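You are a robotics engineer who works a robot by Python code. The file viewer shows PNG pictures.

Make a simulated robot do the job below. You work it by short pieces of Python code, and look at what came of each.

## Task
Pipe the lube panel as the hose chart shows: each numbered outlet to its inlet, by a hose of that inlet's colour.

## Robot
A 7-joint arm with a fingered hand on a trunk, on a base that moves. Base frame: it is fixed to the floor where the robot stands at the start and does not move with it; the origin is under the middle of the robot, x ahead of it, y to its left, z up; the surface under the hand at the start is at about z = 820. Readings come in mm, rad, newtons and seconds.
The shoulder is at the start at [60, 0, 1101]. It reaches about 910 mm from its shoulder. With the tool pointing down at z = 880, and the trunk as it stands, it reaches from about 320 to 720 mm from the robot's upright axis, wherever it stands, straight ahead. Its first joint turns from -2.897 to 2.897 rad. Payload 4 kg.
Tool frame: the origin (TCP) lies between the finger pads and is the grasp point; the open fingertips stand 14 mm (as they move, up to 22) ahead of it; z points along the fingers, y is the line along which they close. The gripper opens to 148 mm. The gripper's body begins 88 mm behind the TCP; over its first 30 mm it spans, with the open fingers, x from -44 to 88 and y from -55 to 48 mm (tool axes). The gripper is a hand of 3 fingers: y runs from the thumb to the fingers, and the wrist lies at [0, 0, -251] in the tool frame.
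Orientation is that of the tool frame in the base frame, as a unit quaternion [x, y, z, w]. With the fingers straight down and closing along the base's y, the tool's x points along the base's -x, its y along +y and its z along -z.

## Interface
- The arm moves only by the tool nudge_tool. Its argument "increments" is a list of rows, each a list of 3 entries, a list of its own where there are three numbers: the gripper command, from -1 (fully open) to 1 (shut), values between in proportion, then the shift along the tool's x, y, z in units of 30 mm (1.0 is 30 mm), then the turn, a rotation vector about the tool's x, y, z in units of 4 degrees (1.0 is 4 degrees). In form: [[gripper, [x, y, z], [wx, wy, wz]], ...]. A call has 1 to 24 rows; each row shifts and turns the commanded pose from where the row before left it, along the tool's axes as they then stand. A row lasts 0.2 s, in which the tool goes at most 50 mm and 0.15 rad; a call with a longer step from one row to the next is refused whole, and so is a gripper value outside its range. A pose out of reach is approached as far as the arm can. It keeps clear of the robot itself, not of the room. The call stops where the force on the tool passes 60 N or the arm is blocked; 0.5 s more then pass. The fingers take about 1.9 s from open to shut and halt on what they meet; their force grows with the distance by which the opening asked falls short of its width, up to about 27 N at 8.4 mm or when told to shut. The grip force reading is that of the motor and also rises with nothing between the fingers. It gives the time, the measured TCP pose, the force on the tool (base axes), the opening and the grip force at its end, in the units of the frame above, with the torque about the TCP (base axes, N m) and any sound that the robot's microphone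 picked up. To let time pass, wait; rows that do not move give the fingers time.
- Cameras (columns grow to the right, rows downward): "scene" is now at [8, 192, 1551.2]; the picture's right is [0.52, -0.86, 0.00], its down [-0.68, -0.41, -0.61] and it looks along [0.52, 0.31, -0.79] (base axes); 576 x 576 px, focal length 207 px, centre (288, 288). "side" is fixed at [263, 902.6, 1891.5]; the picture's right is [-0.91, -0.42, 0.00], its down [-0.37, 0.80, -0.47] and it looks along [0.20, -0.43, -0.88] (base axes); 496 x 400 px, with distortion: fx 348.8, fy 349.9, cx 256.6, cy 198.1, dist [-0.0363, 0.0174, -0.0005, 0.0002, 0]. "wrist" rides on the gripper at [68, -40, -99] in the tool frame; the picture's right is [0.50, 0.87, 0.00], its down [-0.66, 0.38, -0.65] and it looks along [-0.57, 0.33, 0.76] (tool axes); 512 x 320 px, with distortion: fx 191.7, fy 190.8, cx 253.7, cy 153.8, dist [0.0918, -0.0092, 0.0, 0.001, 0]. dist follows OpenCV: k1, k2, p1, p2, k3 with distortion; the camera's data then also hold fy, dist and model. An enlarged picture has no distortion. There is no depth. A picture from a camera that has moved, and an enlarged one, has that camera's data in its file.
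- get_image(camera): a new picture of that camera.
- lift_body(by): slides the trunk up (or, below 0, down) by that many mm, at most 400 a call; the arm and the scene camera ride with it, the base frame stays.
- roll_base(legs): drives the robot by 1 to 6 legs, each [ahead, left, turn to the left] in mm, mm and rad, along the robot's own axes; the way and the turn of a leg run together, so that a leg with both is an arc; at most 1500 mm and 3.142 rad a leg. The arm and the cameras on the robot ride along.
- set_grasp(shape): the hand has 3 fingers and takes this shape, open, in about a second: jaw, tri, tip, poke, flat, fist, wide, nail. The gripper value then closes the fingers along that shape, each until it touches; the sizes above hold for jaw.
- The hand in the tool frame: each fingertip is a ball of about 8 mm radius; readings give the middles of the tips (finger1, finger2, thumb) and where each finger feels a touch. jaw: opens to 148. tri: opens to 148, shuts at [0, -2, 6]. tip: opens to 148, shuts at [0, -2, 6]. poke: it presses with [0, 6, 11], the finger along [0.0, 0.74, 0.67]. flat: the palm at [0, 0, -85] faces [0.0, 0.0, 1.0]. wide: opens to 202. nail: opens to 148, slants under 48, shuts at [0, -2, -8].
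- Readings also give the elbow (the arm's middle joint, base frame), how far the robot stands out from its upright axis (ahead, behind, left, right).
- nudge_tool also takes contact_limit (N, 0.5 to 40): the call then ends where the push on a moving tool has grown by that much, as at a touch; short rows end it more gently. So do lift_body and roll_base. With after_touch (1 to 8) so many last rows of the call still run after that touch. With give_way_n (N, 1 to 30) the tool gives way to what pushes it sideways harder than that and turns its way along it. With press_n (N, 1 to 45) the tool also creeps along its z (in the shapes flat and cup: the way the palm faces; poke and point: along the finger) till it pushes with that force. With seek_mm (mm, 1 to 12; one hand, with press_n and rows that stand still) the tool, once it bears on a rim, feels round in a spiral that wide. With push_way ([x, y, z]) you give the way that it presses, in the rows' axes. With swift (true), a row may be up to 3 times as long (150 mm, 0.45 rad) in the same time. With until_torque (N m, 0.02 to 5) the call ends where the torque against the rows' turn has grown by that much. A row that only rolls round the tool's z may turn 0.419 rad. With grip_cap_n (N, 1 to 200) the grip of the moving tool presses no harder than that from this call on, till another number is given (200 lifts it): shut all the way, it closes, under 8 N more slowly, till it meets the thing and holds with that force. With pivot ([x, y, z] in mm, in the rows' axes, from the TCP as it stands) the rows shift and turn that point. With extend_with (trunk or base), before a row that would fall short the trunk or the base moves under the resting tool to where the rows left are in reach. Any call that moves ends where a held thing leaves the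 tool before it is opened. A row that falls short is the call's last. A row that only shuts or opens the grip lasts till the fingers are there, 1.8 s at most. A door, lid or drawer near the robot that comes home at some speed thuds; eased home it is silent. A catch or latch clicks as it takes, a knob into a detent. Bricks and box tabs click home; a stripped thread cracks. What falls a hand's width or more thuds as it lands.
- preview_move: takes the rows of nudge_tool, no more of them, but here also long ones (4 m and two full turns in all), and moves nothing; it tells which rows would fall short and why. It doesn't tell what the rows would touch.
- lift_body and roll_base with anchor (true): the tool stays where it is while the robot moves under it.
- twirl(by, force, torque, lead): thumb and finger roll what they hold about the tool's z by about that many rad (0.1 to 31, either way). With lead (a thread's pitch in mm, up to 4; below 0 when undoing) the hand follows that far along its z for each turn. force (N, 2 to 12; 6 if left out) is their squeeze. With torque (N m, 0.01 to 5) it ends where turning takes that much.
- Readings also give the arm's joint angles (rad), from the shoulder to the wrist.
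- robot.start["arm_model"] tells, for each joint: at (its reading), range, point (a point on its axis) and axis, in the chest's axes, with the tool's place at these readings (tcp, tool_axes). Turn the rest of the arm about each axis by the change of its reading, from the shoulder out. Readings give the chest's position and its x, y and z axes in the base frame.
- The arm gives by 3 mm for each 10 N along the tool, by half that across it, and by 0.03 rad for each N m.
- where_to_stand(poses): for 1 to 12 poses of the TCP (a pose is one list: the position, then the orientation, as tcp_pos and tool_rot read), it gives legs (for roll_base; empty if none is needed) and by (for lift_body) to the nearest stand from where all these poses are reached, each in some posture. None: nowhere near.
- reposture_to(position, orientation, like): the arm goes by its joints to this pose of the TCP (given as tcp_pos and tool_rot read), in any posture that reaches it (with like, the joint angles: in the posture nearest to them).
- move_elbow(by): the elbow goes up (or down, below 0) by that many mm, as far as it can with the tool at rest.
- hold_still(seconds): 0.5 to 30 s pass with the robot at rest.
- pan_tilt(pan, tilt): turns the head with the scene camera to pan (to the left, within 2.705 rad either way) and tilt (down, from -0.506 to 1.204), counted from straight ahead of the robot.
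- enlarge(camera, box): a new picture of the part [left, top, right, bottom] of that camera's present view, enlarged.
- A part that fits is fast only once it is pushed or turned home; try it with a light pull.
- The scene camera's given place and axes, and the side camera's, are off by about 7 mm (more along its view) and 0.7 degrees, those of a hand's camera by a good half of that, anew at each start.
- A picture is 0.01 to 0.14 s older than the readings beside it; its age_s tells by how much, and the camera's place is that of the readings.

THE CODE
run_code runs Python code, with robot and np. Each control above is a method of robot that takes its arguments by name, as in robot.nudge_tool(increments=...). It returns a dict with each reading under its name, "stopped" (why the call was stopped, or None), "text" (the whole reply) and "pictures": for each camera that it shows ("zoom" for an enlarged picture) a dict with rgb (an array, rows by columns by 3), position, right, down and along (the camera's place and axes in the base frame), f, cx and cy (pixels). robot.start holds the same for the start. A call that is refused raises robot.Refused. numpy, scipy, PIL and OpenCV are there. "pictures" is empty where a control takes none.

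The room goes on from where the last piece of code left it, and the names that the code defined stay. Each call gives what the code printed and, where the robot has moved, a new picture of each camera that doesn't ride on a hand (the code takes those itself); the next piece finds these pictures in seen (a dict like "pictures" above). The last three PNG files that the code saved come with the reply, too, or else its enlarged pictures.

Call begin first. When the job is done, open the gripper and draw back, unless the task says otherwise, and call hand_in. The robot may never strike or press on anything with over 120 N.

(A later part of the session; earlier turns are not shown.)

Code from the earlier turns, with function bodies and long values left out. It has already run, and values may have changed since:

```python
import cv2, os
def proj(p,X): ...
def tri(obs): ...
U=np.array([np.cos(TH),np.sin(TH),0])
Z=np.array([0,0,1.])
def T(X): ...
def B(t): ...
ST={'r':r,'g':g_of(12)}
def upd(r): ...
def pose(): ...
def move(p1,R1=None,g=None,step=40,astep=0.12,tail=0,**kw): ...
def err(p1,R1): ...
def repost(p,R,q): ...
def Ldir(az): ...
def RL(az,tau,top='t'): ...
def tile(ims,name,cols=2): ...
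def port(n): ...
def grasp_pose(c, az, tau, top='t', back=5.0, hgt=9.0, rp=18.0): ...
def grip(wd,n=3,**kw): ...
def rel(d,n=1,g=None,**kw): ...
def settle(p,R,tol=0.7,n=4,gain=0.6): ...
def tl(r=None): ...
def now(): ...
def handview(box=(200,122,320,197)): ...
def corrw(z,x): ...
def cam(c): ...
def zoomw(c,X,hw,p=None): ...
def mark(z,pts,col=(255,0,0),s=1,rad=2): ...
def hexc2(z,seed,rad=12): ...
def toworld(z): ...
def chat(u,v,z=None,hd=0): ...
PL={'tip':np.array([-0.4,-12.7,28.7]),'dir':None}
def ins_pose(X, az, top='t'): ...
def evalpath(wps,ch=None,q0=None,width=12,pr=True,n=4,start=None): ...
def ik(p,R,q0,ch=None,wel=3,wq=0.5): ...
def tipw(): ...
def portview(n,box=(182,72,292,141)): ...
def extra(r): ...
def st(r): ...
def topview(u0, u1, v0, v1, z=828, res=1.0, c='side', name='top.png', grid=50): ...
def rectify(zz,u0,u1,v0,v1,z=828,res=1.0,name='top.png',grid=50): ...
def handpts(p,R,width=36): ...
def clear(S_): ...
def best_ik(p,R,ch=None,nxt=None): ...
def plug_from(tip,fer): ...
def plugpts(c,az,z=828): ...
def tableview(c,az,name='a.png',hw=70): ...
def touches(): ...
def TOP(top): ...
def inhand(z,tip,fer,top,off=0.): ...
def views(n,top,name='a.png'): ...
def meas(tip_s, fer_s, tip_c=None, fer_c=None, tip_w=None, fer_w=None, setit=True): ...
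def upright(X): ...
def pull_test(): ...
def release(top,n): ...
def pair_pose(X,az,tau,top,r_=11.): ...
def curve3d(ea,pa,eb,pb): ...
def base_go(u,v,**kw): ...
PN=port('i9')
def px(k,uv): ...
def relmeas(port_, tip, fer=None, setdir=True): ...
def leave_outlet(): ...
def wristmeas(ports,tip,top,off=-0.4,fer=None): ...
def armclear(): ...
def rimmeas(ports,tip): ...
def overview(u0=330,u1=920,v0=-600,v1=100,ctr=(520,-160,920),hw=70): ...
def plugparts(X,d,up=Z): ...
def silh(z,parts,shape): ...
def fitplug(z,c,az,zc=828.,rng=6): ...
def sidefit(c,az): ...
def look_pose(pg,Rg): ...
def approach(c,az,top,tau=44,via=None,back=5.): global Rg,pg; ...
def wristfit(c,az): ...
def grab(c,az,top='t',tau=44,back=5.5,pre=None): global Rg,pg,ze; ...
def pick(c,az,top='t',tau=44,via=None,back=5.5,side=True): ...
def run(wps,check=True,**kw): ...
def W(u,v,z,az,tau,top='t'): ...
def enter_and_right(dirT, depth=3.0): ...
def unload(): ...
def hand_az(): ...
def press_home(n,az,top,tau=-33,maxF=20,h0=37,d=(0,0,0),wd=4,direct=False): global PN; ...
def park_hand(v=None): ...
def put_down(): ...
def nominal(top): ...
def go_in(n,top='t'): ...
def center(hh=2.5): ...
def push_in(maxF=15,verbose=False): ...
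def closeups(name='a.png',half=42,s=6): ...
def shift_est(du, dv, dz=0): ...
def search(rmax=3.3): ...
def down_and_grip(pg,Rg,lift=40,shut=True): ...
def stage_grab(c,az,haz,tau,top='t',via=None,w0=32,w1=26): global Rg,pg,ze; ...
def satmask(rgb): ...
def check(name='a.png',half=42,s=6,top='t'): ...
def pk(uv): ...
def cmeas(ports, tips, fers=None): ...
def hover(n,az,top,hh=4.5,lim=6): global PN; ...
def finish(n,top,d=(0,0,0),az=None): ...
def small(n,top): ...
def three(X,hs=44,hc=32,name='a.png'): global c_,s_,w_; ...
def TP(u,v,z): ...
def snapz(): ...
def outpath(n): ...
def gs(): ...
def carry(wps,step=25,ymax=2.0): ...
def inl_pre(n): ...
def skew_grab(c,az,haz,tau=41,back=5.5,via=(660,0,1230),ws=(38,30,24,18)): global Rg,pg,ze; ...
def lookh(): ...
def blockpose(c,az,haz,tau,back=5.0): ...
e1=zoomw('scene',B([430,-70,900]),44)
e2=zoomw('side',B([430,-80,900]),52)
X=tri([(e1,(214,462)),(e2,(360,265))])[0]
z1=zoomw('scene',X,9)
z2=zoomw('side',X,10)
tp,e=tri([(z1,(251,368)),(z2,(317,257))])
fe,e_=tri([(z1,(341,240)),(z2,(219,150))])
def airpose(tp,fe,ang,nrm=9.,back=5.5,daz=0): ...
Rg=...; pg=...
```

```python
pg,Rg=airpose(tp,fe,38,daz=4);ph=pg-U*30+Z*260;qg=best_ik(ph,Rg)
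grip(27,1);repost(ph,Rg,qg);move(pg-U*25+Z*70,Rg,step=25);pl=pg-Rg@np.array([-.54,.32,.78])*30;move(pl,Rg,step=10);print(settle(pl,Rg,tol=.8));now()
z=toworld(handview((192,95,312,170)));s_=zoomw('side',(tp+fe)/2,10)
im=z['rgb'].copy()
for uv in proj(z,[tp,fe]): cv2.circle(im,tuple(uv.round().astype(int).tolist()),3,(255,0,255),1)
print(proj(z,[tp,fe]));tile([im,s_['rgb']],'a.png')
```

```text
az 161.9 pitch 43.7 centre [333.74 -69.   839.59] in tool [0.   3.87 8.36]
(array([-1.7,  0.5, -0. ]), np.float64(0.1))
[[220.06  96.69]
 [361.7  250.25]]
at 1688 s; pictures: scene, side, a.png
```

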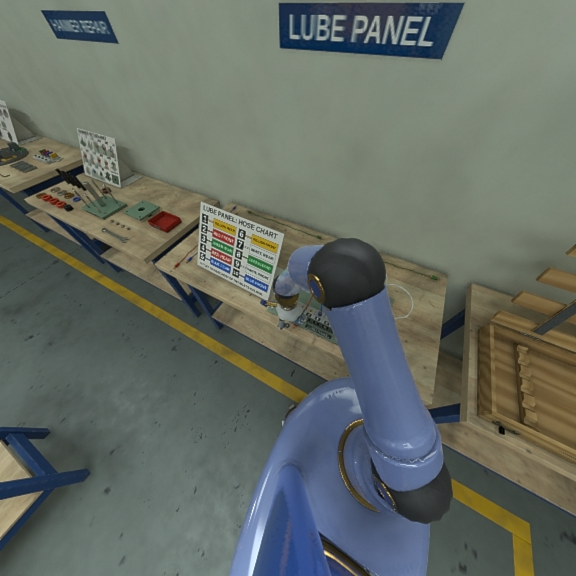

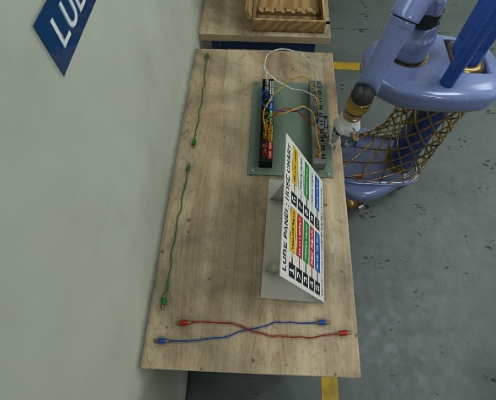

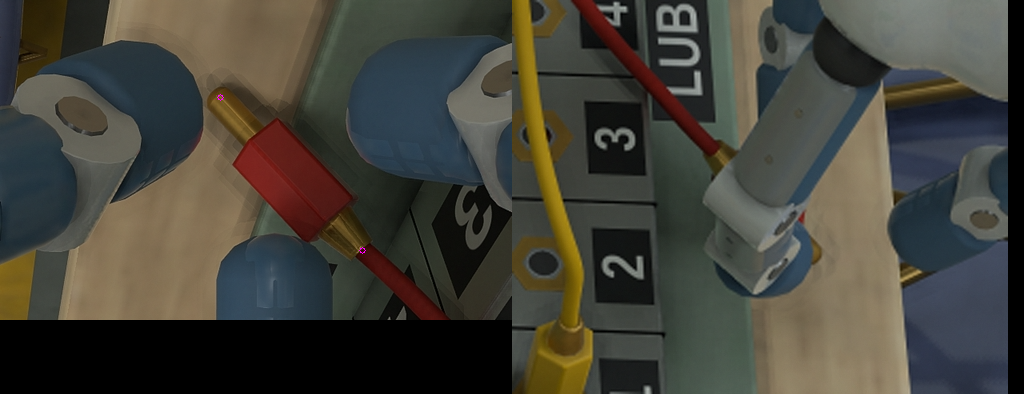

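```python
L=Ldir(166)
move(pg+Z*22+L*8,Rg,step=6);print(settle(pg+Z*14+L*5,Rg,tol=.7));r=move(pg,Rg,step=3,contact_limit=2.5);print(settle(pg,Rg,tol=.6),T(ST['r']['ft_force']));tl();now()
z=toworld(handview((182,90,332,184)));s_=zoomw('side',(tp+fe)/2,10);im=z['rgb'].copy()
for uv in proj(z,[tp,fe]): cv2.circle(im,tuple(uv.round().astype(int).tolist()),3,(255,0,255),1)
tile([im,s_['rgb']],'a.png')
```

```text
(array([-0.5, -0.4, -1. ]), np.float64(0.3))
(array([ 1.2, -0.3,  0.2]), np.float64(0.1)) [-0.64  0.81 -0.1 ]
  tips [[17.9, 10.0, 5.7], [-18.3, 11.1, 5.7], [-0.1, -22.2, 6.2]] touch [[38.8, 29.1, -19.7], None, None] []
at 1696 s; pictures: scene, side, a.png
```

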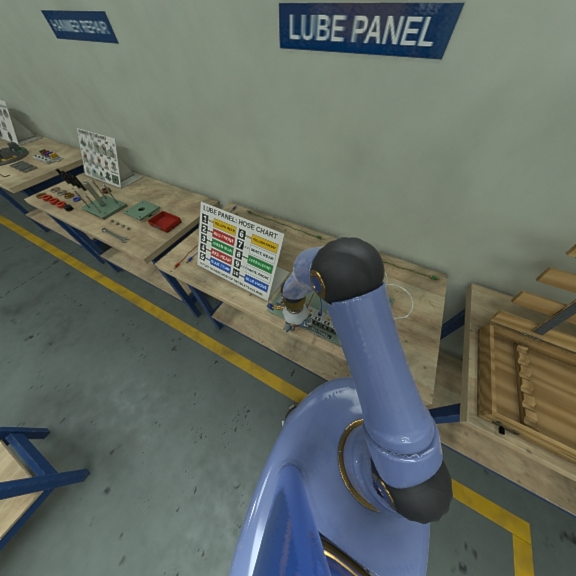

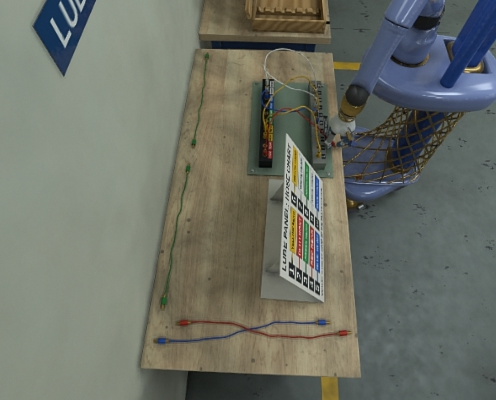

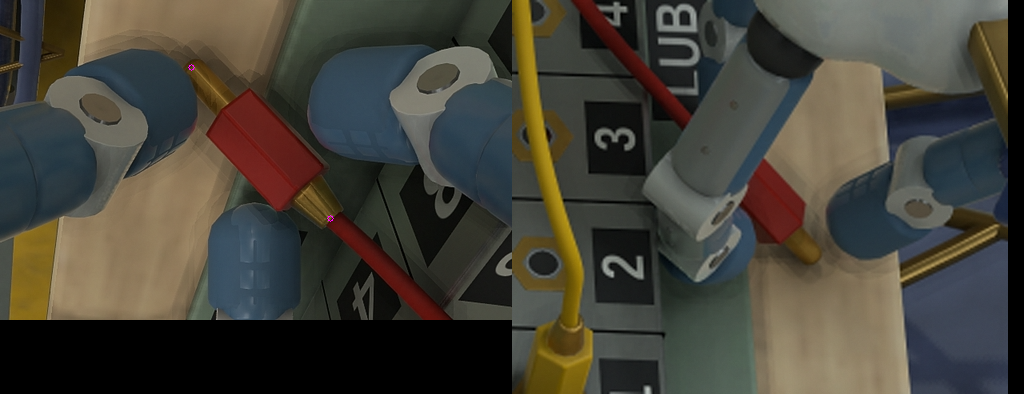

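```python
grip(None,3);grip(None,3);print(gs());rel(Z*8-U*2,3);r=rel(Z*20-U*4,3);r=grip(None,2)
print('held: w',r['grip_width'],'ff',r['finger_force'],r['fingertips'],r.get('touch'),r['stopped'])
ze=handview((192,95,312,170));tile([ze,zoomw('side',pose()[0],12)['rgb']],'a.png')
```

```text
w 15.1 thumb [-0.2 -8.   1.6] skew 3.8
held: w 13.9 ff 26.7 [[13.2, 5.5, 3.7], [-8.7, 4.2, 2.6], [-0.4, -6.8, 1.9]] [[9.3, 4.4, 3.8], [-4.3, 3.8, 2.8], [1.2, -5.2, 7.7]] None
at 1700 s; pictures: scene, side, a.png
```

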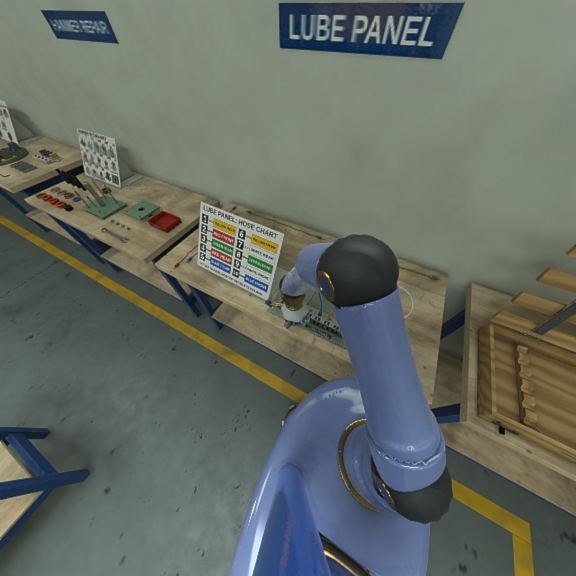

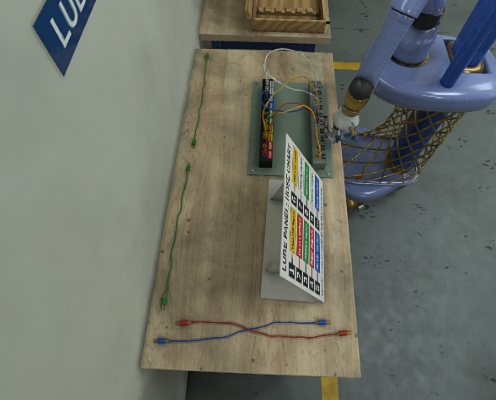

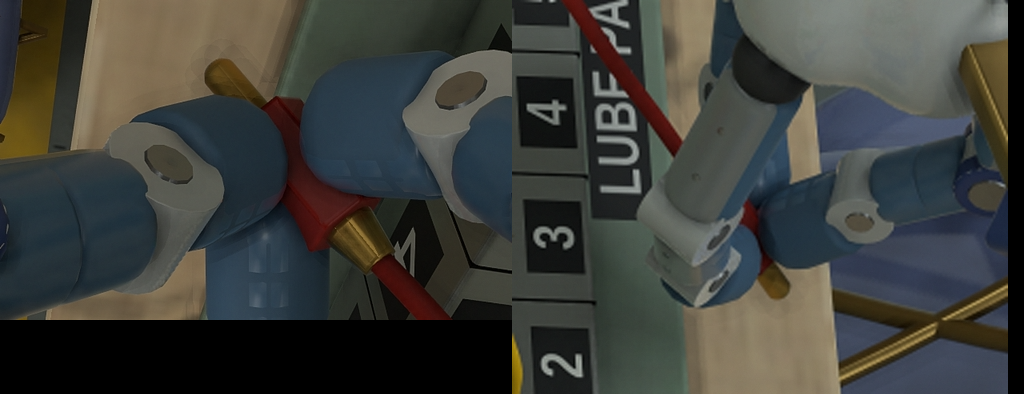

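```python
now();s_=zoomw('side',pose()[0],12);zw=toworld(dict(ze));p,R=pose()
X,e=tri([(zw,(216,68)),(s_,(269,291))]);print('tip in tool',R.T@(X-p),e)
for off in(0,1,2,3): print(off,inhand(ze,(216,68),(378,262),'t',off=off))
print(gs())
```

```text
tip in tool [  1.41 -12.68  26.2 ] [0.64, 0.64]
tip [  0.   -11.92  27.78] len 44.5 angle 48.1
0 (array([  0.  , -11.92,  27.78]), array([ 0.  , -0.67,  0.74]))
tip [  1.   -12.36  25.82] len 43.8 angle 48.1
1 (array([  1.  , -12.36,  25.82]), array([-0.  , -0.67,  0.74]))
tip [  2.   -12.8   23.87] len 43.1 angle 48.1
2 (array([  2.  , -12.8 ,  23.87]), array([ 0.  , -0.67,  0.74]))
tip [  3.   -13.23  21.91] len 42.4 angle 48.1
3 (array([  3.  , -13.23,  21.91]), array([ 0.  , -0.67,  0.74]))
w 14.2 thumb [-0.4 -6.8  1.9] skew 1.3
at 1701 s; pictures: scene, side, 2329_zoom.png
```

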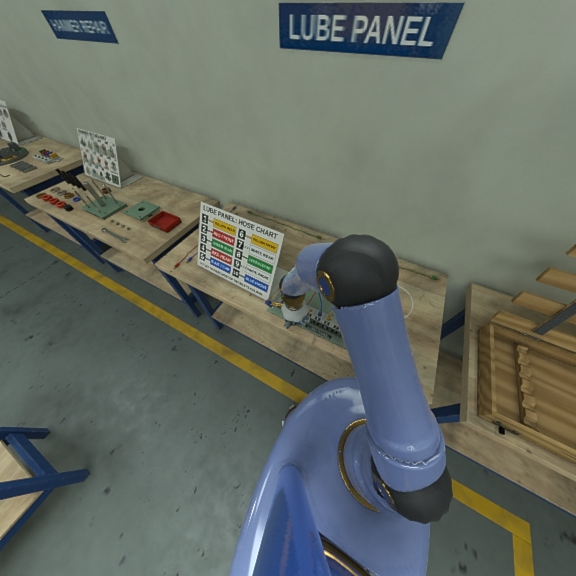

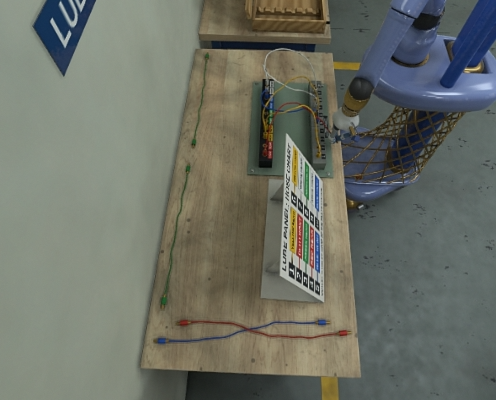

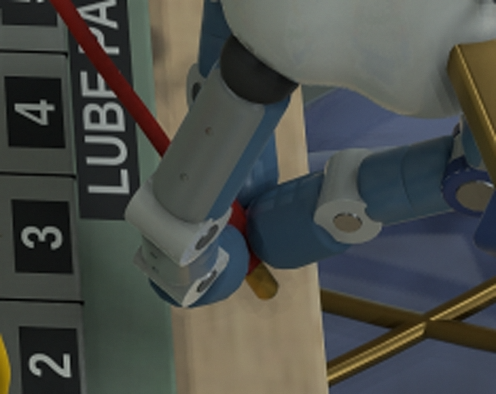

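```python
PL['tip']=np.array([1.3,-12.6,25.6]);PL['dir']=np.array([-.04,-.655,.755]);PL['dir']/=np.linalg.norm(PL['dir'])
carry([W(330,-55,920,170,-18),W(350,-30,935,178,-32),ins_pose(port('o2')+Z*22-U*12,180,'t')],step=15)
hover('o2',180,'t');print(gs())
```

```text
[331. -55. 919.] [-0.12  0.48 -0.2 ] w 13.3 thumb [-0.1 -7.4  2.5] skew 1.3
[350. -29. 937.] [ 0.02 -0.22 -1.2 ] w 13.7 thumb [-0.1 -7.4  2.5] skew 1.4
[372. -26. 920.] [-0.41  0.06 -1.5 ] w 14.1 thumb [-0.1 -7.4  2.5] skew 2.6
t 1708.1 T [385.57 -24.52 903.5 ] F(T) [-0.13  1.25 -0.7 ] w 13.6 ff 27.1 stop None q [-1.759, 0.916, -0.763, 2.009, -0.641, 0.159, 1.948]
tip est [-0.12  0.22  4.69] F [0.04 0.63 0.1 ]
  tips [[11.2, 7.6, 2.9], [-10.8, 1.2, 4.0], [-0.1, -7.4, 2.5]] touch [[6.7, 5.7, 3.4], [-5.6, 3.6, 2.3], [1.1, -3.2, 5.4]] []
w 13.2 thumb [-0.1 -7.4  2.5] skew 6.4
at 1709 s; pictures: scene, side, a.png
```

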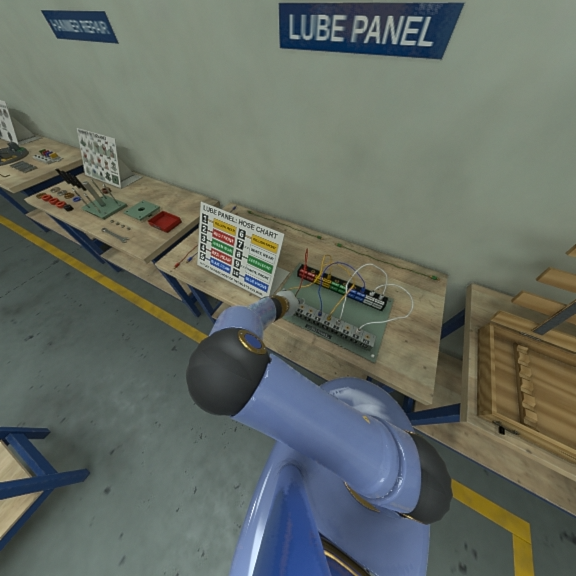

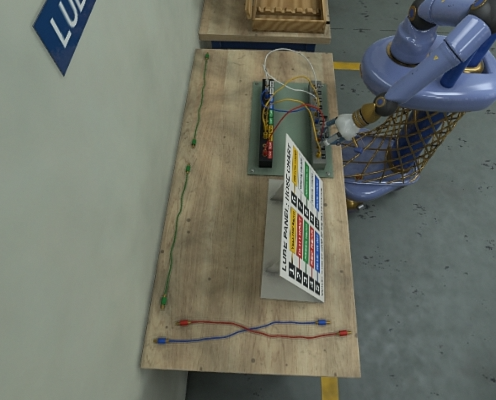

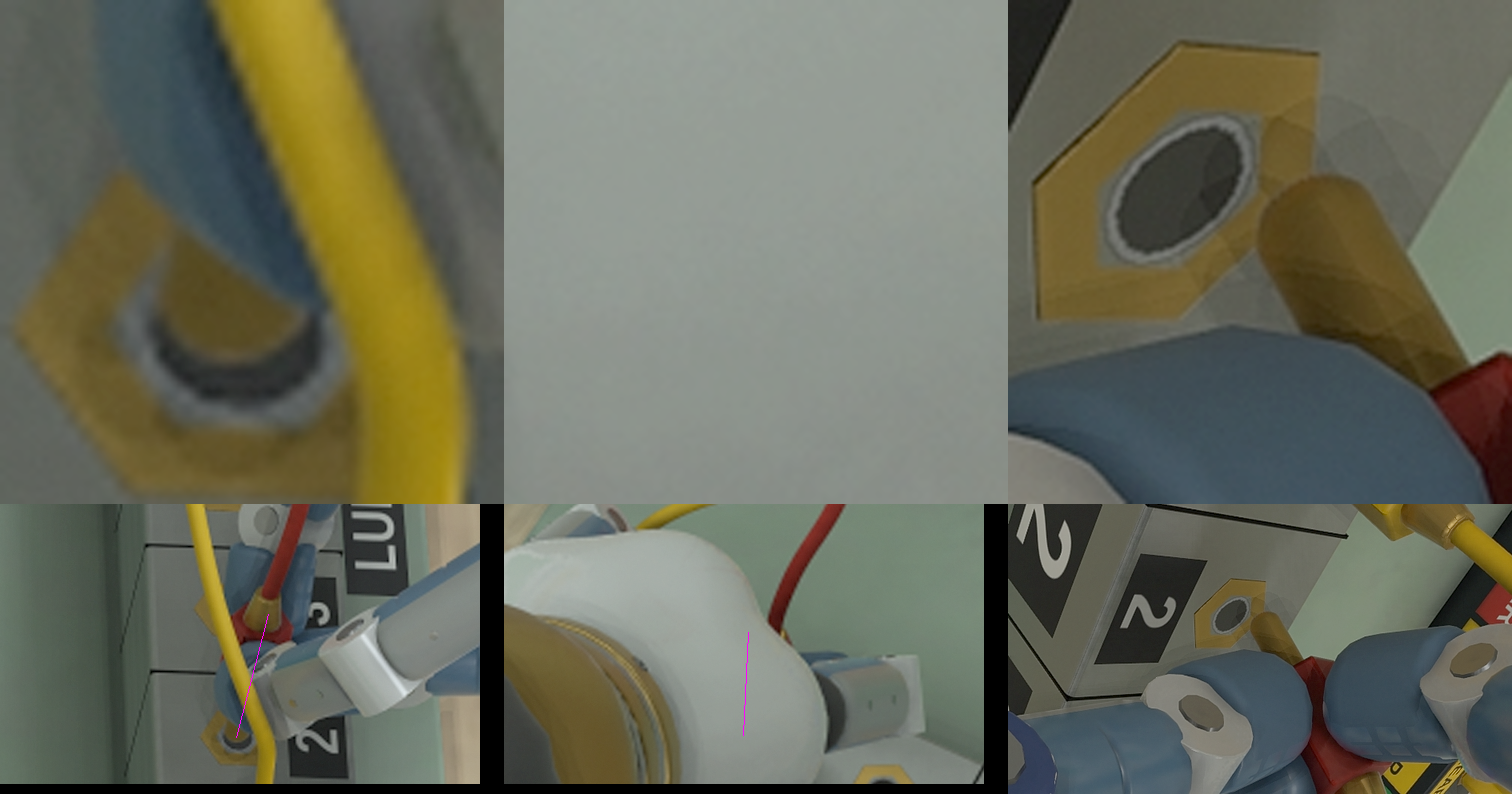

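```python
cmeas([(237,345),(1184,188)],[(237,316),(1302,212)],[(267,597),(778,632)])
p1,R1=upright(PN+Z*4);evalpath([(p1,R1),(p1-Z*18,R1)],width=8)
move(p1,R1,step=3,astep=.04);center(2.5);check();print(gs())
```

```text
tip [1.1  2.97 5.78] [0.18, 0.18] was [-0.12  0.22  4.69]
fer [ 1.57 -5.97 49.05] [1.45, 1.45] len 44.2 dir [-0.01  0.2  -0.98]
[384. -22. 902.] [-1.18  0.8   0.    1.86 -1.25  0.77  2.2 ] m 0.55 e 0.1 {'h_oblock': 11, 'h_plugs': 5}
[384. -22. 884.] [-1.19  0.85 -0.    1.85 -1.29  0.76  2.24] m 0.70 e 0.1 {'h_oblock': -7, 'h_plugs': -3}
STOP stopped in row 6: the held thing left the tool; the commanded pose is now the measured one
centre [-0.51 -0.74  0.36] 9
tip est [-0.51 -0.74  0.36] F [ 0.03 -0.45  0.6 ]
  tips [[5.5, 3.6, 7.1], [-5.9, 4.1, 8.3], [-0.2, -6.1, 7.3]] touch None []
w 0.2 thumb [-0.2 -6.1  7.3] skew -0.5
at 1718 s; pictures: scene, side, a.png
```

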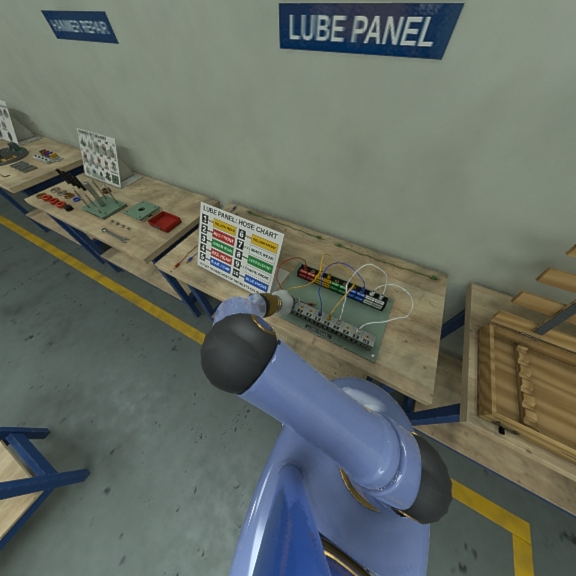

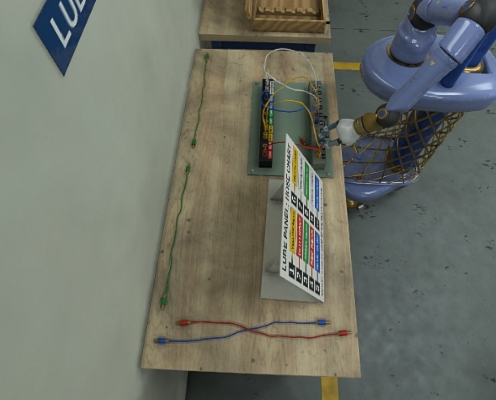

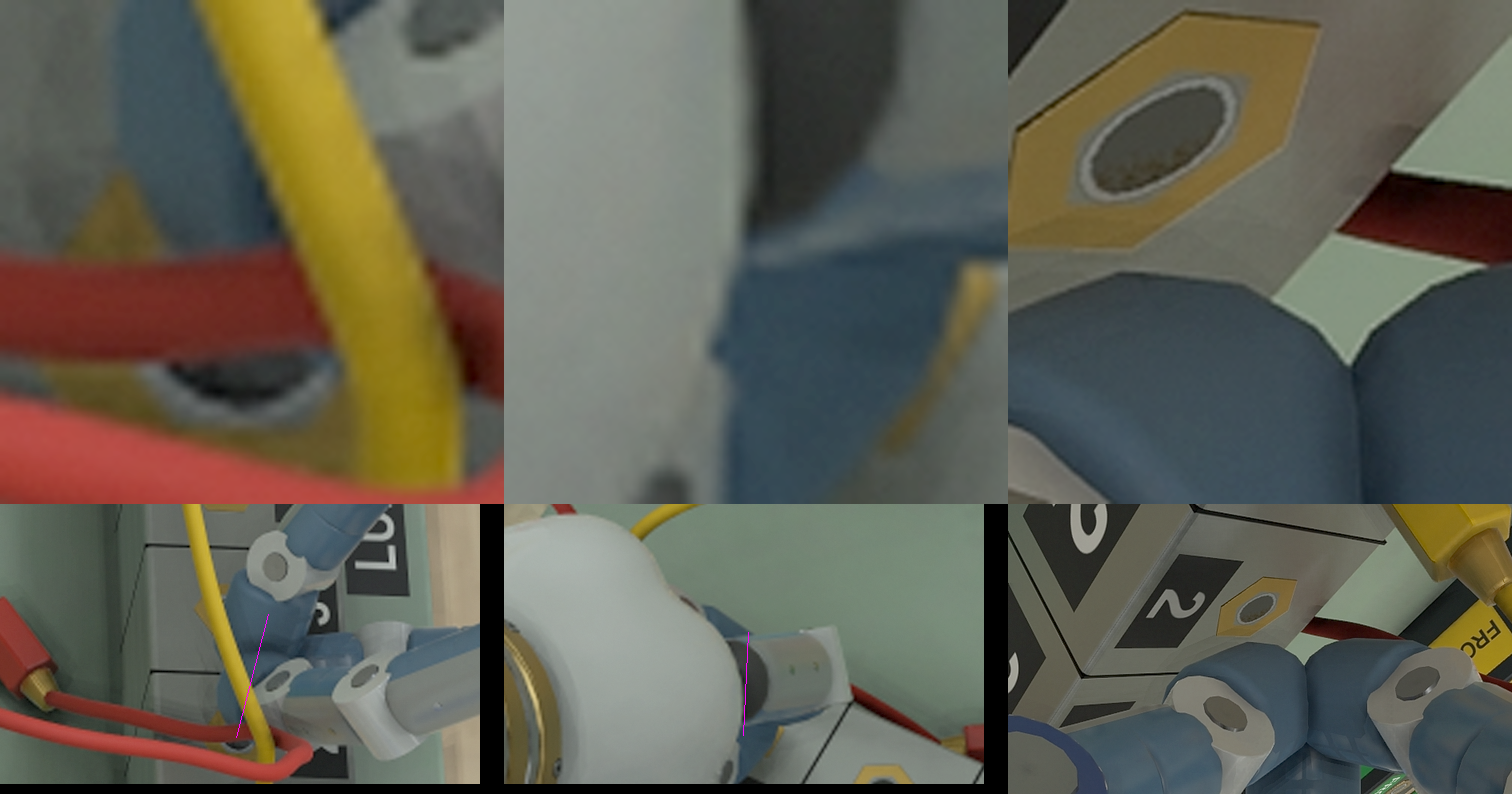

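```python
grip(14,1);rel(-U*40+Z*25,3);leave_outlet();park_hand();base_go(10,-230);upd(robot.pan_tilt(pan=0.3,tilt=1.0));now()
e1=zoomw('scene',B([470,-20,900]),32);e2=zoomw('side',B([480,-30,900]),36)
z1=zoomw('scene',B([410,-10,890]),14);z2=zoomw('side',B([420,-15,885]),16)
tile([e1,e2['rgb']],'a.png');tile([z1,z2['rgb']],'b.png')
```

```text
base (array([   8.38, -227.74, 1150.1 ]), np.float64(-0.01764465877293124)) None [95.9, -208.2, 0.395]
at 1731 s; pictures: scene, side, a.png, b.png
```

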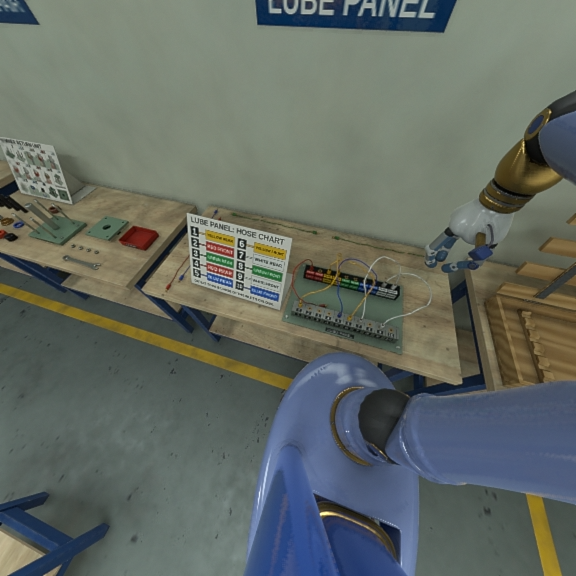

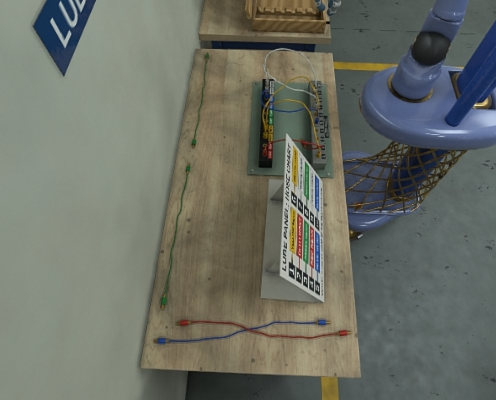

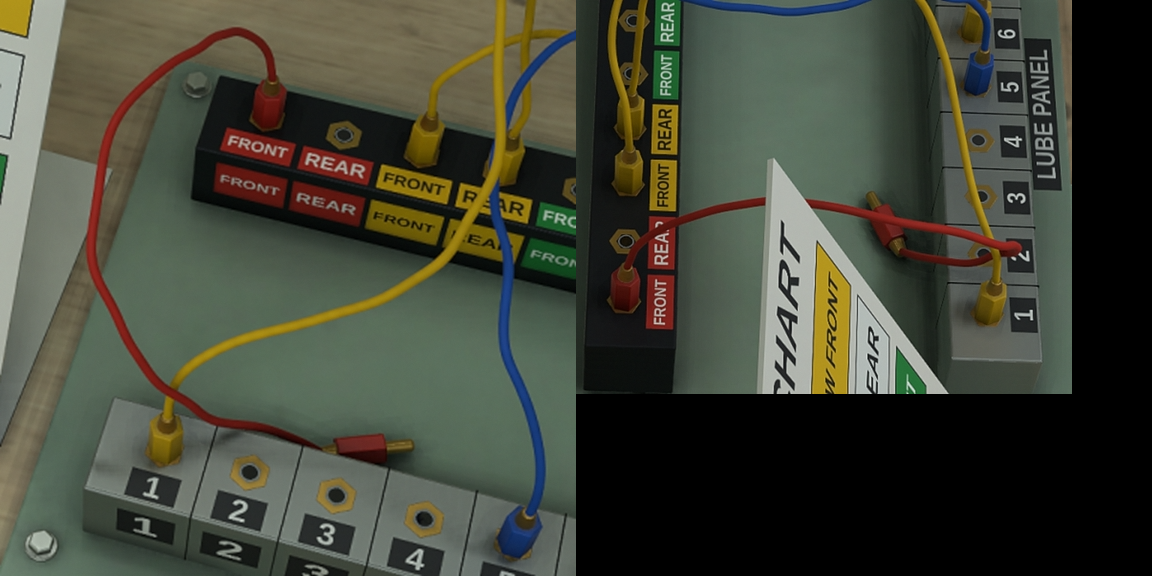

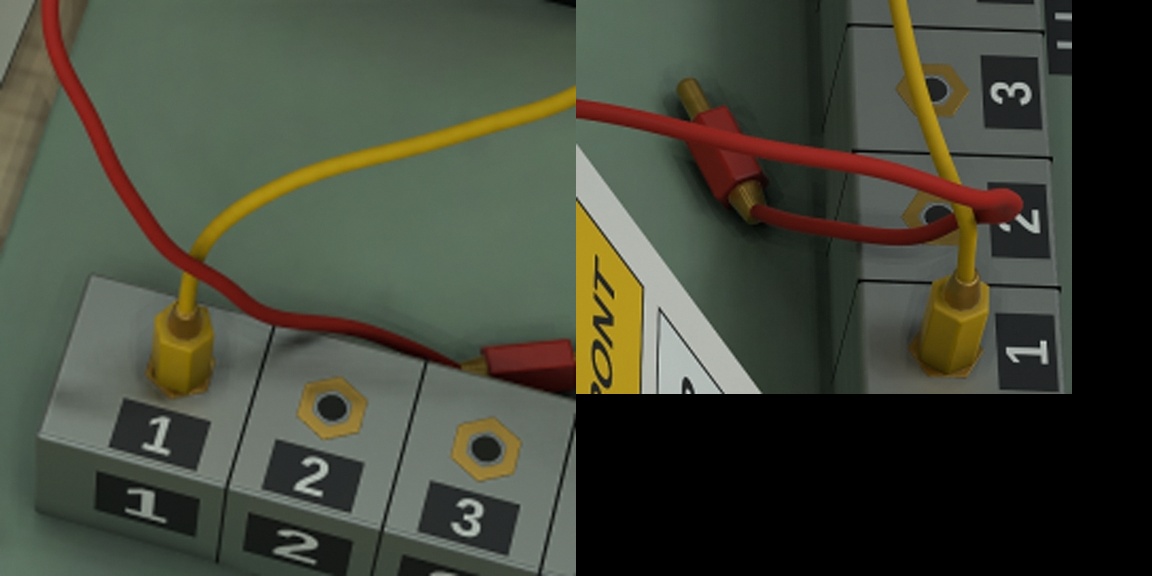

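```python
base_go(58,-170);upd(robot.pan_tilt(pan=0.0,tilt=0.95))
c,az=sidefit((860,60),-90)
for haz,tau,top in[(62,42,'f1'),(55,42,'f1'),(50,42,'f1'),(50,42,'t'),(58,46,'f1')]:
    pg,Rg=grasp_pose(c,haz,tau,top,back=0,hgt=8.5);ph=B([700,-50,1200]);q0=best_ik(ph,Rg);print(haz,tau,top,q0)
    if q0 is not None: evalpath([(pg+Z*130,Rg),(pg,Rg),W(780,-30,875,62,tau,top),W(730,-130,875,76,tau,top),W(720,-215,850,86,tau,top)],None,q0,32,start=(ph,Rg))
```

```text
base (array([  58.63, -170.19, 1149.6 ]), np.float64(0.08240117558165708)) None [120.7, -135.5, 0.393]
side fit [860.37  63.48] -91.7 q 0.67
62 42 f1 [ 0.07  0.46  0.01  1.38  0.75  1.08 -0.38]
[862.  66. 970.] [-0.14  1.42 -0.04  0.29  0.71  1.05 -0.14] m 0.26 e 5.2 {}
[862.  66. 840.] [-0.14  1.63 -0.02  0.25  0.77  0.9  -0.27] m 0.22 e 14.2 {'h_table': -2}
[780. -30. 875.] [ 0.01  1.14 -0.    1.18  1.06  0.75 -0.84] m 0.50 e 1.2 {'h_table': 7}
[ 730. -130.  875.] [ 0.21  1.15 -0.    1.17  0.9   1.02 -1.06] m 0.91 e 0.3 {}
[ 720. -215.  850.] [ 0.35  1.36  0.    0.8   0.73  1.31 -1.12] m 0.70 e 0.7 {'h_table': 9}
55 42 f1 [ 0.05  0.4   0.01  1.46  0.74  0.97 -0.28]
[862.  66. 970.] [-0.15  1.28 -0.    0.58  0.7   0.86 -0.11] m 0.54 e 0.9 {}
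[862.  66. 840.] [-0.15  1.58 -0.01  0.36  0.75  0.79 -0.19] m 0.32 e 3.0 {'h_table': -2}
[780. -30. 875.] [ 0.02  1.14  0.    1.18  1.06  0.75 -0.84] m 0.66 e 0.7 {'h_table': 7}
[ 730. -130.  875.] [ 0.21  1.15 -0.    1.17  0.9   1.02 -1.06] m 0.91 e 0.3 {}
[ 720. -215.  850.] [ 0.35  1.36  0.    0.8   0.73  1.31 -1.12] m 0.70 e 0.7 {'h_table': 9}
50 42 f1 [ 0.02  0.37  0.01  1.52  0.73  0.89 -0.21]
[862.  66. 970.] [-0.17  1.21 -0.    0.71  0.7   0.74 -0.07] m 0.68 e 0.6 {}
[862.  66. 840.] [-0.17  1.49 -0.    0.55  0.79  0.66 -0.19] m 0.51 e 1.1 {'h_table': -2}
[780. -30. 875.] [ 0.02  1.14  0.    1.18  1.06  0.75 -0.84] m 0.70 e 0.6 {'h_table': 7}
[ 730. -130.  875.] [ 0.21  1.15 -0.    1.17  0.9   1.02 -1.06] m 0.91 e 0.3 {}
[ 720. -215.  850.] [ 0.35  1.36  0.    0.8   0.73  1.31 -1.12] m 0.70 e 0.7 {'h_table': 9}
50 42 t [0.02 0.37 0.   1.52 0.73 0.89 1.88]
[862.  66. 970.] [-0.17  1.21 -0.    0.71  0.7   0.74  2.03] m 0.68 e 0.6 {'h_wall': -4}
[862.  66. 840.] [-0.17  1.49 -0.01  0.55  0.8   0.66  1.9 ] m 0.51 e 1.1 {'h_wall': -4, 'h_table': -2}
[780. -30. 875.] [ 0.01  1.14 -0.    1.18  1.06  0.75  1.26] m 0.70 e 0.6 {'h_table': 7, 'h_wall': 13}
[ 730. -130.  875.] [ 0.21  1.15 -0.    1.17  0.9   1.02  1.03] m 0.91 e 0.3 {}
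[ 720. -215.  850.] [0.35 1.36 0.   0.8  0.73 1.31 0.98] m 0.70 e 0.7 {'h_table': 9}
58 46 f1 [ 0.08  0.41  0.02  1.48  0.85  0.99 -0.42]
[861.  65. 970.] [-0.13  1.28 -0.    0.61  0.83  0.86 -0.27] m 0.57 e 0.8 {}
[861.  65. 840.] [-0.13  1.6  -0.01  0.35  0.88  0.81 -0.34] m 0.32 e 3.2 {'h_table': -2}
[780. -30. 875.] [ 0.04  1.15  0.    1.2   1.18  0.77 -0.96] m 0.64 e 0.7 {'h_table': 7}
[ 730. -130.  875.] [ 0.23  1.17 -0.    1.16  0.97  1.06 -1.12] m 0.89 e 0.3 {}
[ 720. -215.  850.] [ 0.37  1.4  -0.    0.74  0.78  1.37 -1.13] m 0.64 e 0.8 {'h_table': 8}
at 1734 s; pictures: scene, side, 2384_zoom.png
```

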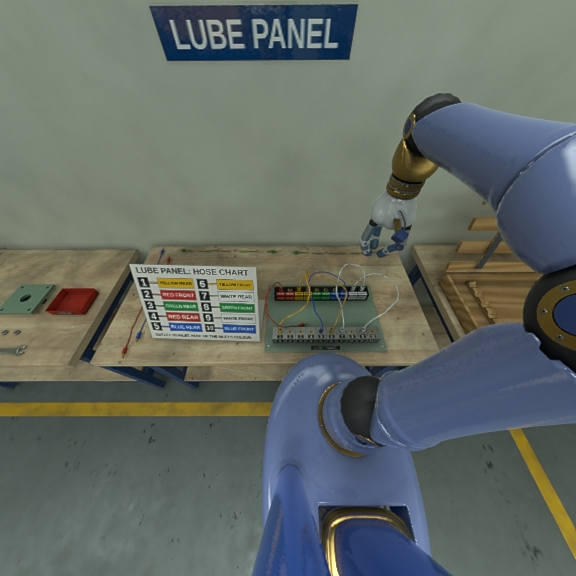

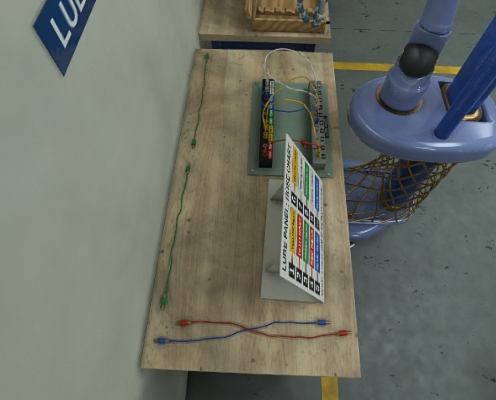

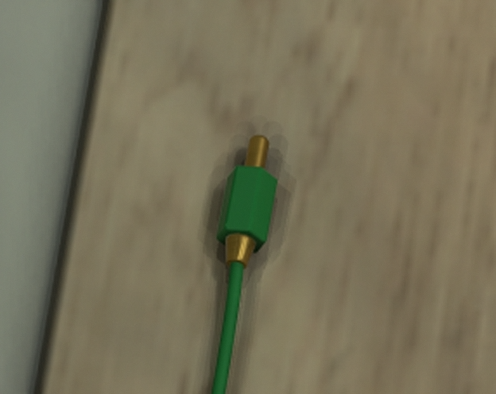

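```python
base_go(58,-110)
stage_grab(c,az,54,43,'f1',via=(700,-30,1200),w0=40,w1=32);print(armclear())
```

```text
base (array([  59.29, -110.07, 1149.7 ]), np.float64(-0.01764465877293124)) None [96.0, -81.7, 0.391]
side fit [860.13  63.36] -91.3 q 0.66
[862.  65. 970.] [-0.06  1.21  0.    0.73  0.79  0.84 -0.27] m 0.70 e 0.6 {}
[862.  65. 840.] [-0.06  1.49 -0.    0.57  0.87  0.76 -0.39] m 0.53 e 1.1 {'h_table': -2}
(array([ 0.2, -0.3,  1.7]), np.float64(0.2))
down [-0.62 -0.74  2.77] [0.84 0.73 2.2 ] tips z [854.52 830.   830.7 ]
held: w 10.7 ff 18.8 [[1.9, 1.3, -0.7], [-7.9, 9.0, 5.5], [-0.1, -9.5, 4.0]] [None, [-6.7, 4.9, 10.0], [-0.7, -5.6, 6.0]] None
{'plugs': 99}
at 1755 s; pictures: scene, side, a.png
```

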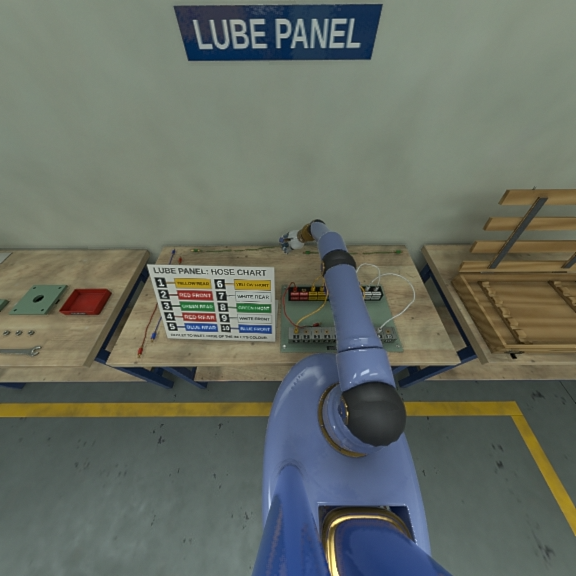

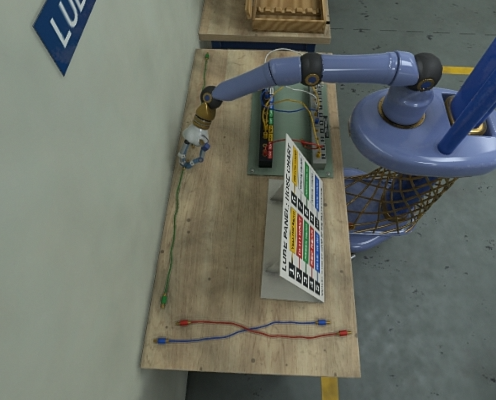

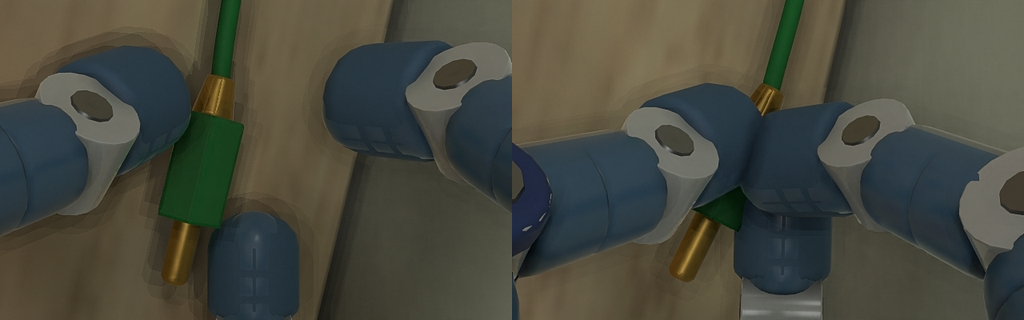

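```python
def carry(wps,step=25,ymax=2.0,sk=3.2):
    q,m,e=evalpath(wps,pr=False,width=0)
    if e>3: evalpath(wps,width=0);raise RuntimeError('path out of reach')
    for p_,R_ in wps:
        r=move(p_,R_,step=step,astep=.1);e_=err(p_,R_);t=np.array(r['fingertips']);print(T(pose()[0]).round(),T(r['ft_force']),'ff',r['finger_force'],gs())
        if r['stopped'] or np.linalg.norm(e_[0])>12 or np.linalg.norm(r['ft_force'])>4: raise RuntimeError('off path')
        if t[2,1]>ymax or abs(t[0,1]-t[1,1])>sk: raise RuntimeError('grip shifted')
carry([W(790,0,872,56,43,'f1'),W(735,-90,872,66,43,'f1'),W(722,-160,868,74,43,'f1'),W(720,-195,856,78,43,'f1')],step=18,ymax=99,sk=99);tl()
put_down();move(B([650,-260,1150]),RL(70,20,'f1'),step=30);move(B([480,-330,1230]),RL(40,0,'f1'),step=35);base_go(58,-230);now()
im,_=topview(600,920,-400,400,res=0.8,name='a.png')
```

```text
STOP stopped in row 6: the held thing left the tool; the commanded pose is now the measured one
[804.  13. 870.] [ 1.58 -0.11 -0.5 ] ff 13.7 w 6.3 thumb [-0.1 -9.5  4. ] skew -2.2
Traceback (most recent call last):
  File "code197", line 8, in <module>
    carry([W(790,0,872,56,43,'f1'),W(735,-90,872,66,43,'f1'),W(722,-160,868,74,43,'f1'),W(720,-195,856,78,43,'f1')],step=18,ymax=99,sk=99);tl()
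    ~~~~~^^^^^^^^^^^^^^^^^^^^^^^^^^^^^^^^^^^^^^^^^^^^^^^^^^^^^^^^^^^^^^^^^^^^^^^^^^^^^^^^^^^^^^^^^^^^^^^^^^^^^^^^^^^^^^^^^^^^^^^^^^^^^^^^^
  File "code197", line 6, in carry
    if r['stopped'] or np.linalg.norm(e_[0])>12 or np.linalg.norm(r['ft_force'])>4: raise RuntimeError('off path')
                                                                                    ^^^^^^^^^^^^^^^^^^^^^^^^^^^^^^
RuntimeError: off path
at 1757 s; pictures: scene, side
```

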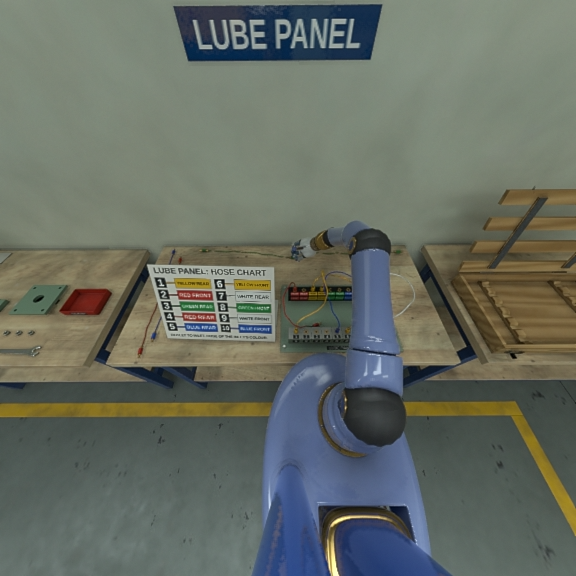

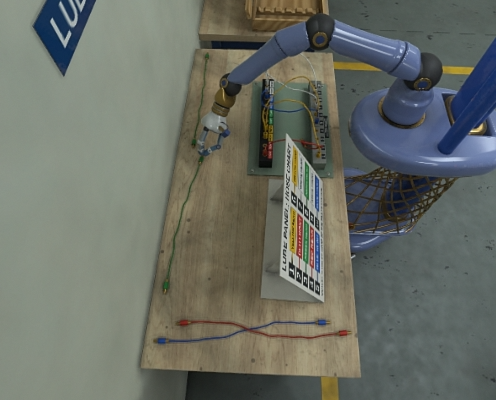

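```python
grip(30,1);rel(Z*60,3);move(B([700,-60,1150]),RL(60,30,'f1'),step=30);now()
im,_=topview(700,920,-150,200,res=0.5,name='a.png',grid=20)
```

```text
at 1762 s; pictures: scene, side, a.png
```

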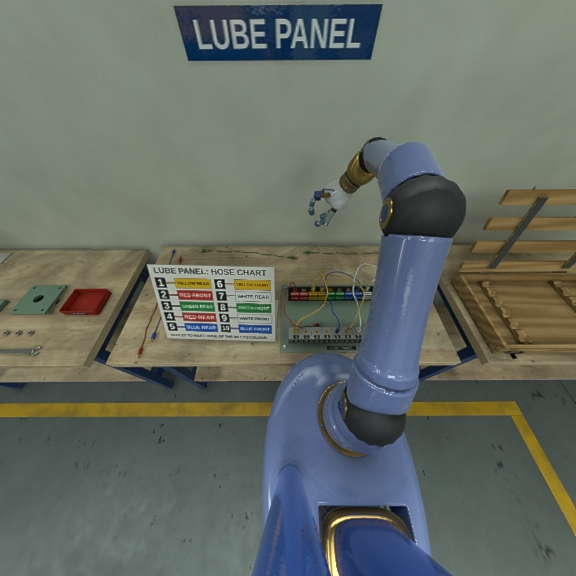

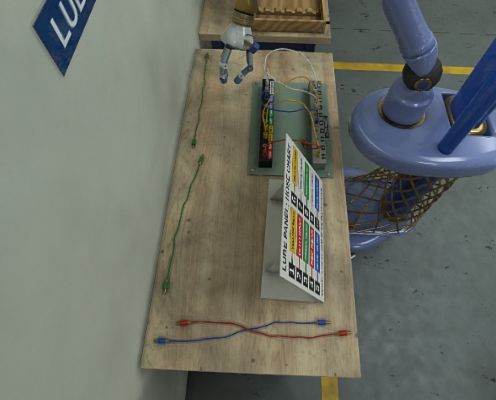

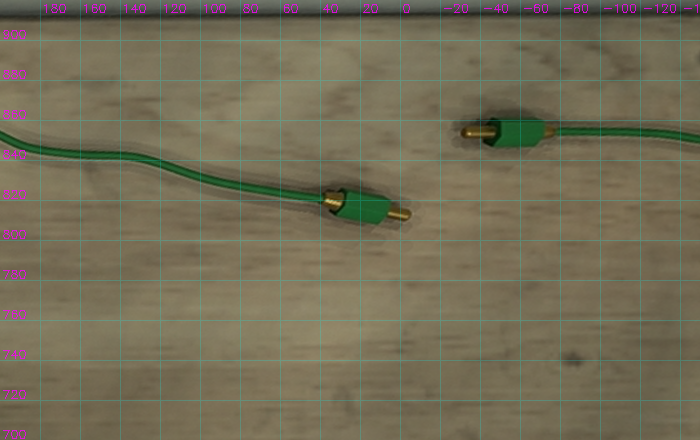

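```python
base_go(58,-190);grip(32,1,grip_cap_n=14)
stage_grab((817,20),-100,68,40,'t',via=(680,-70,1200))
```

```text
base (array([  57.47, -189.2 , 1150.3 ]), np.float64(-0.01764465877293124)) None [125.5, -152.2, 0.391]
side fit [817.29  21.02] -101.9 q 0.67
[818.  24. 970.] [-0.1   1.2  -0.    0.72  0.75  0.99  1.71] m 0.69 e 0.6 {}
[818.  24. 840.] [-0.1   1.47 -0.    0.58  0.81  0.9   1.59] m 0.55 e 1.1 {'h_table': 0}
(array([-0.6,  0.2,  0.6]), np.float64(0.3))
down [ 0.44 -0.21 -0.58] [-0.56 -0.31  1.9 ] tips z [828.43 827.84 848.44]
held: w 5.6 ff 14.4 [[10.0, 4.3, 5.3], [-11.1, 4.9, 4.5], [-0.2, -3.2, 4.2]] [[4.4, 5.5, 9.3], [-6.1, 6.2, 10.3], [0.8, 0.4, 7.6]] None
at 1784 s; pictures: scene, side, a.png
```

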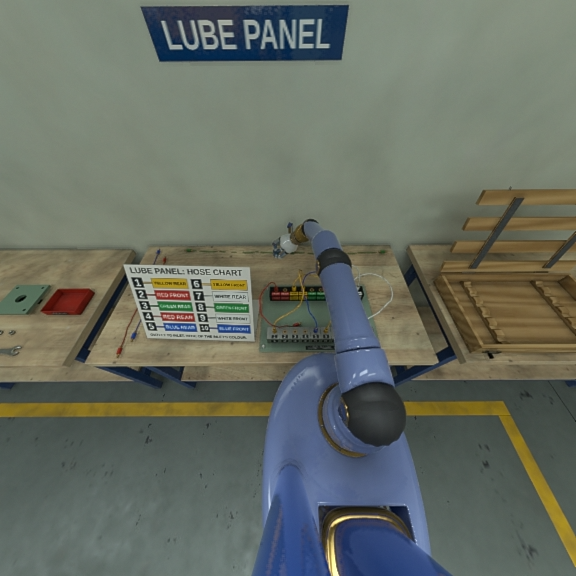

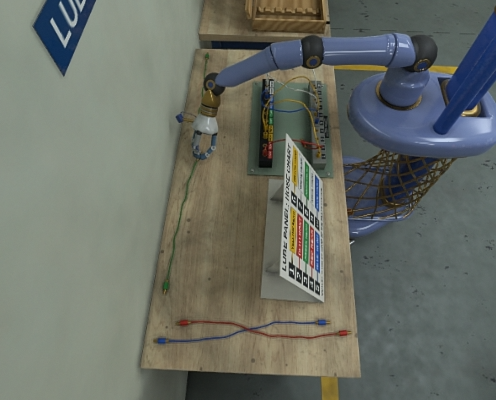

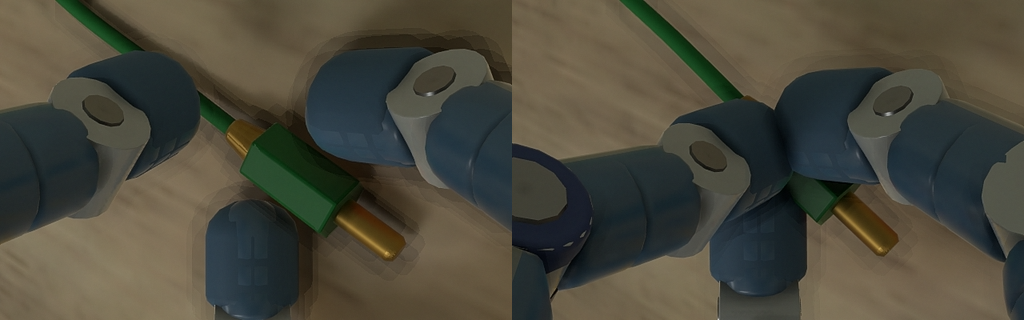

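```python
carry([W(765,-50,868,68,40),W(728,-130,868,76,40),W(720,-195,856,84,40)],step=18,ymax=3);tl()
z2=handview((182,90,332,184))
put_down();move(B([650,-260,1150]),RL(70,20),step=30);move(B([480,-330,1230]),RL(0,0),step=35);now()
im,_=topview(600,920,-400,400,res=0.8,name='b.png');tile([ze,z2],'a.png')
```

```text
[764. -52. 870.] [-1.19  0.27 -0.4 ] ff 13.9 w 5.6 thumb [ 0.2 -3.   3.1] skew -0.6
[ 729. -131.  868.] [0.58 0.09 0.1 ] ff 14.3 w 5.6 thumb [ 0.2 -3.   3.1] skew -0.6
[ 720. -193.  856.] [ 1.  -0.2  0.3] ff 14.2 w 5.6 thumb [ 0.2 -3.   3.1] skew -0.6
  tips [[10.0, 4.3, 5.3], [-11.1, 4.9, 4.5], [0.2, -3.0, 3.1]] touch [[5.4, 4.7, 8.7], [-6.2, 6.9, 9.5], [0.9, 1.0, 5.9]] []
put [0.26 0.11 2.4 ] True [833.43 833.75 839.41]
at 1799 s; pictures: scene, side, b.png, a.png
```

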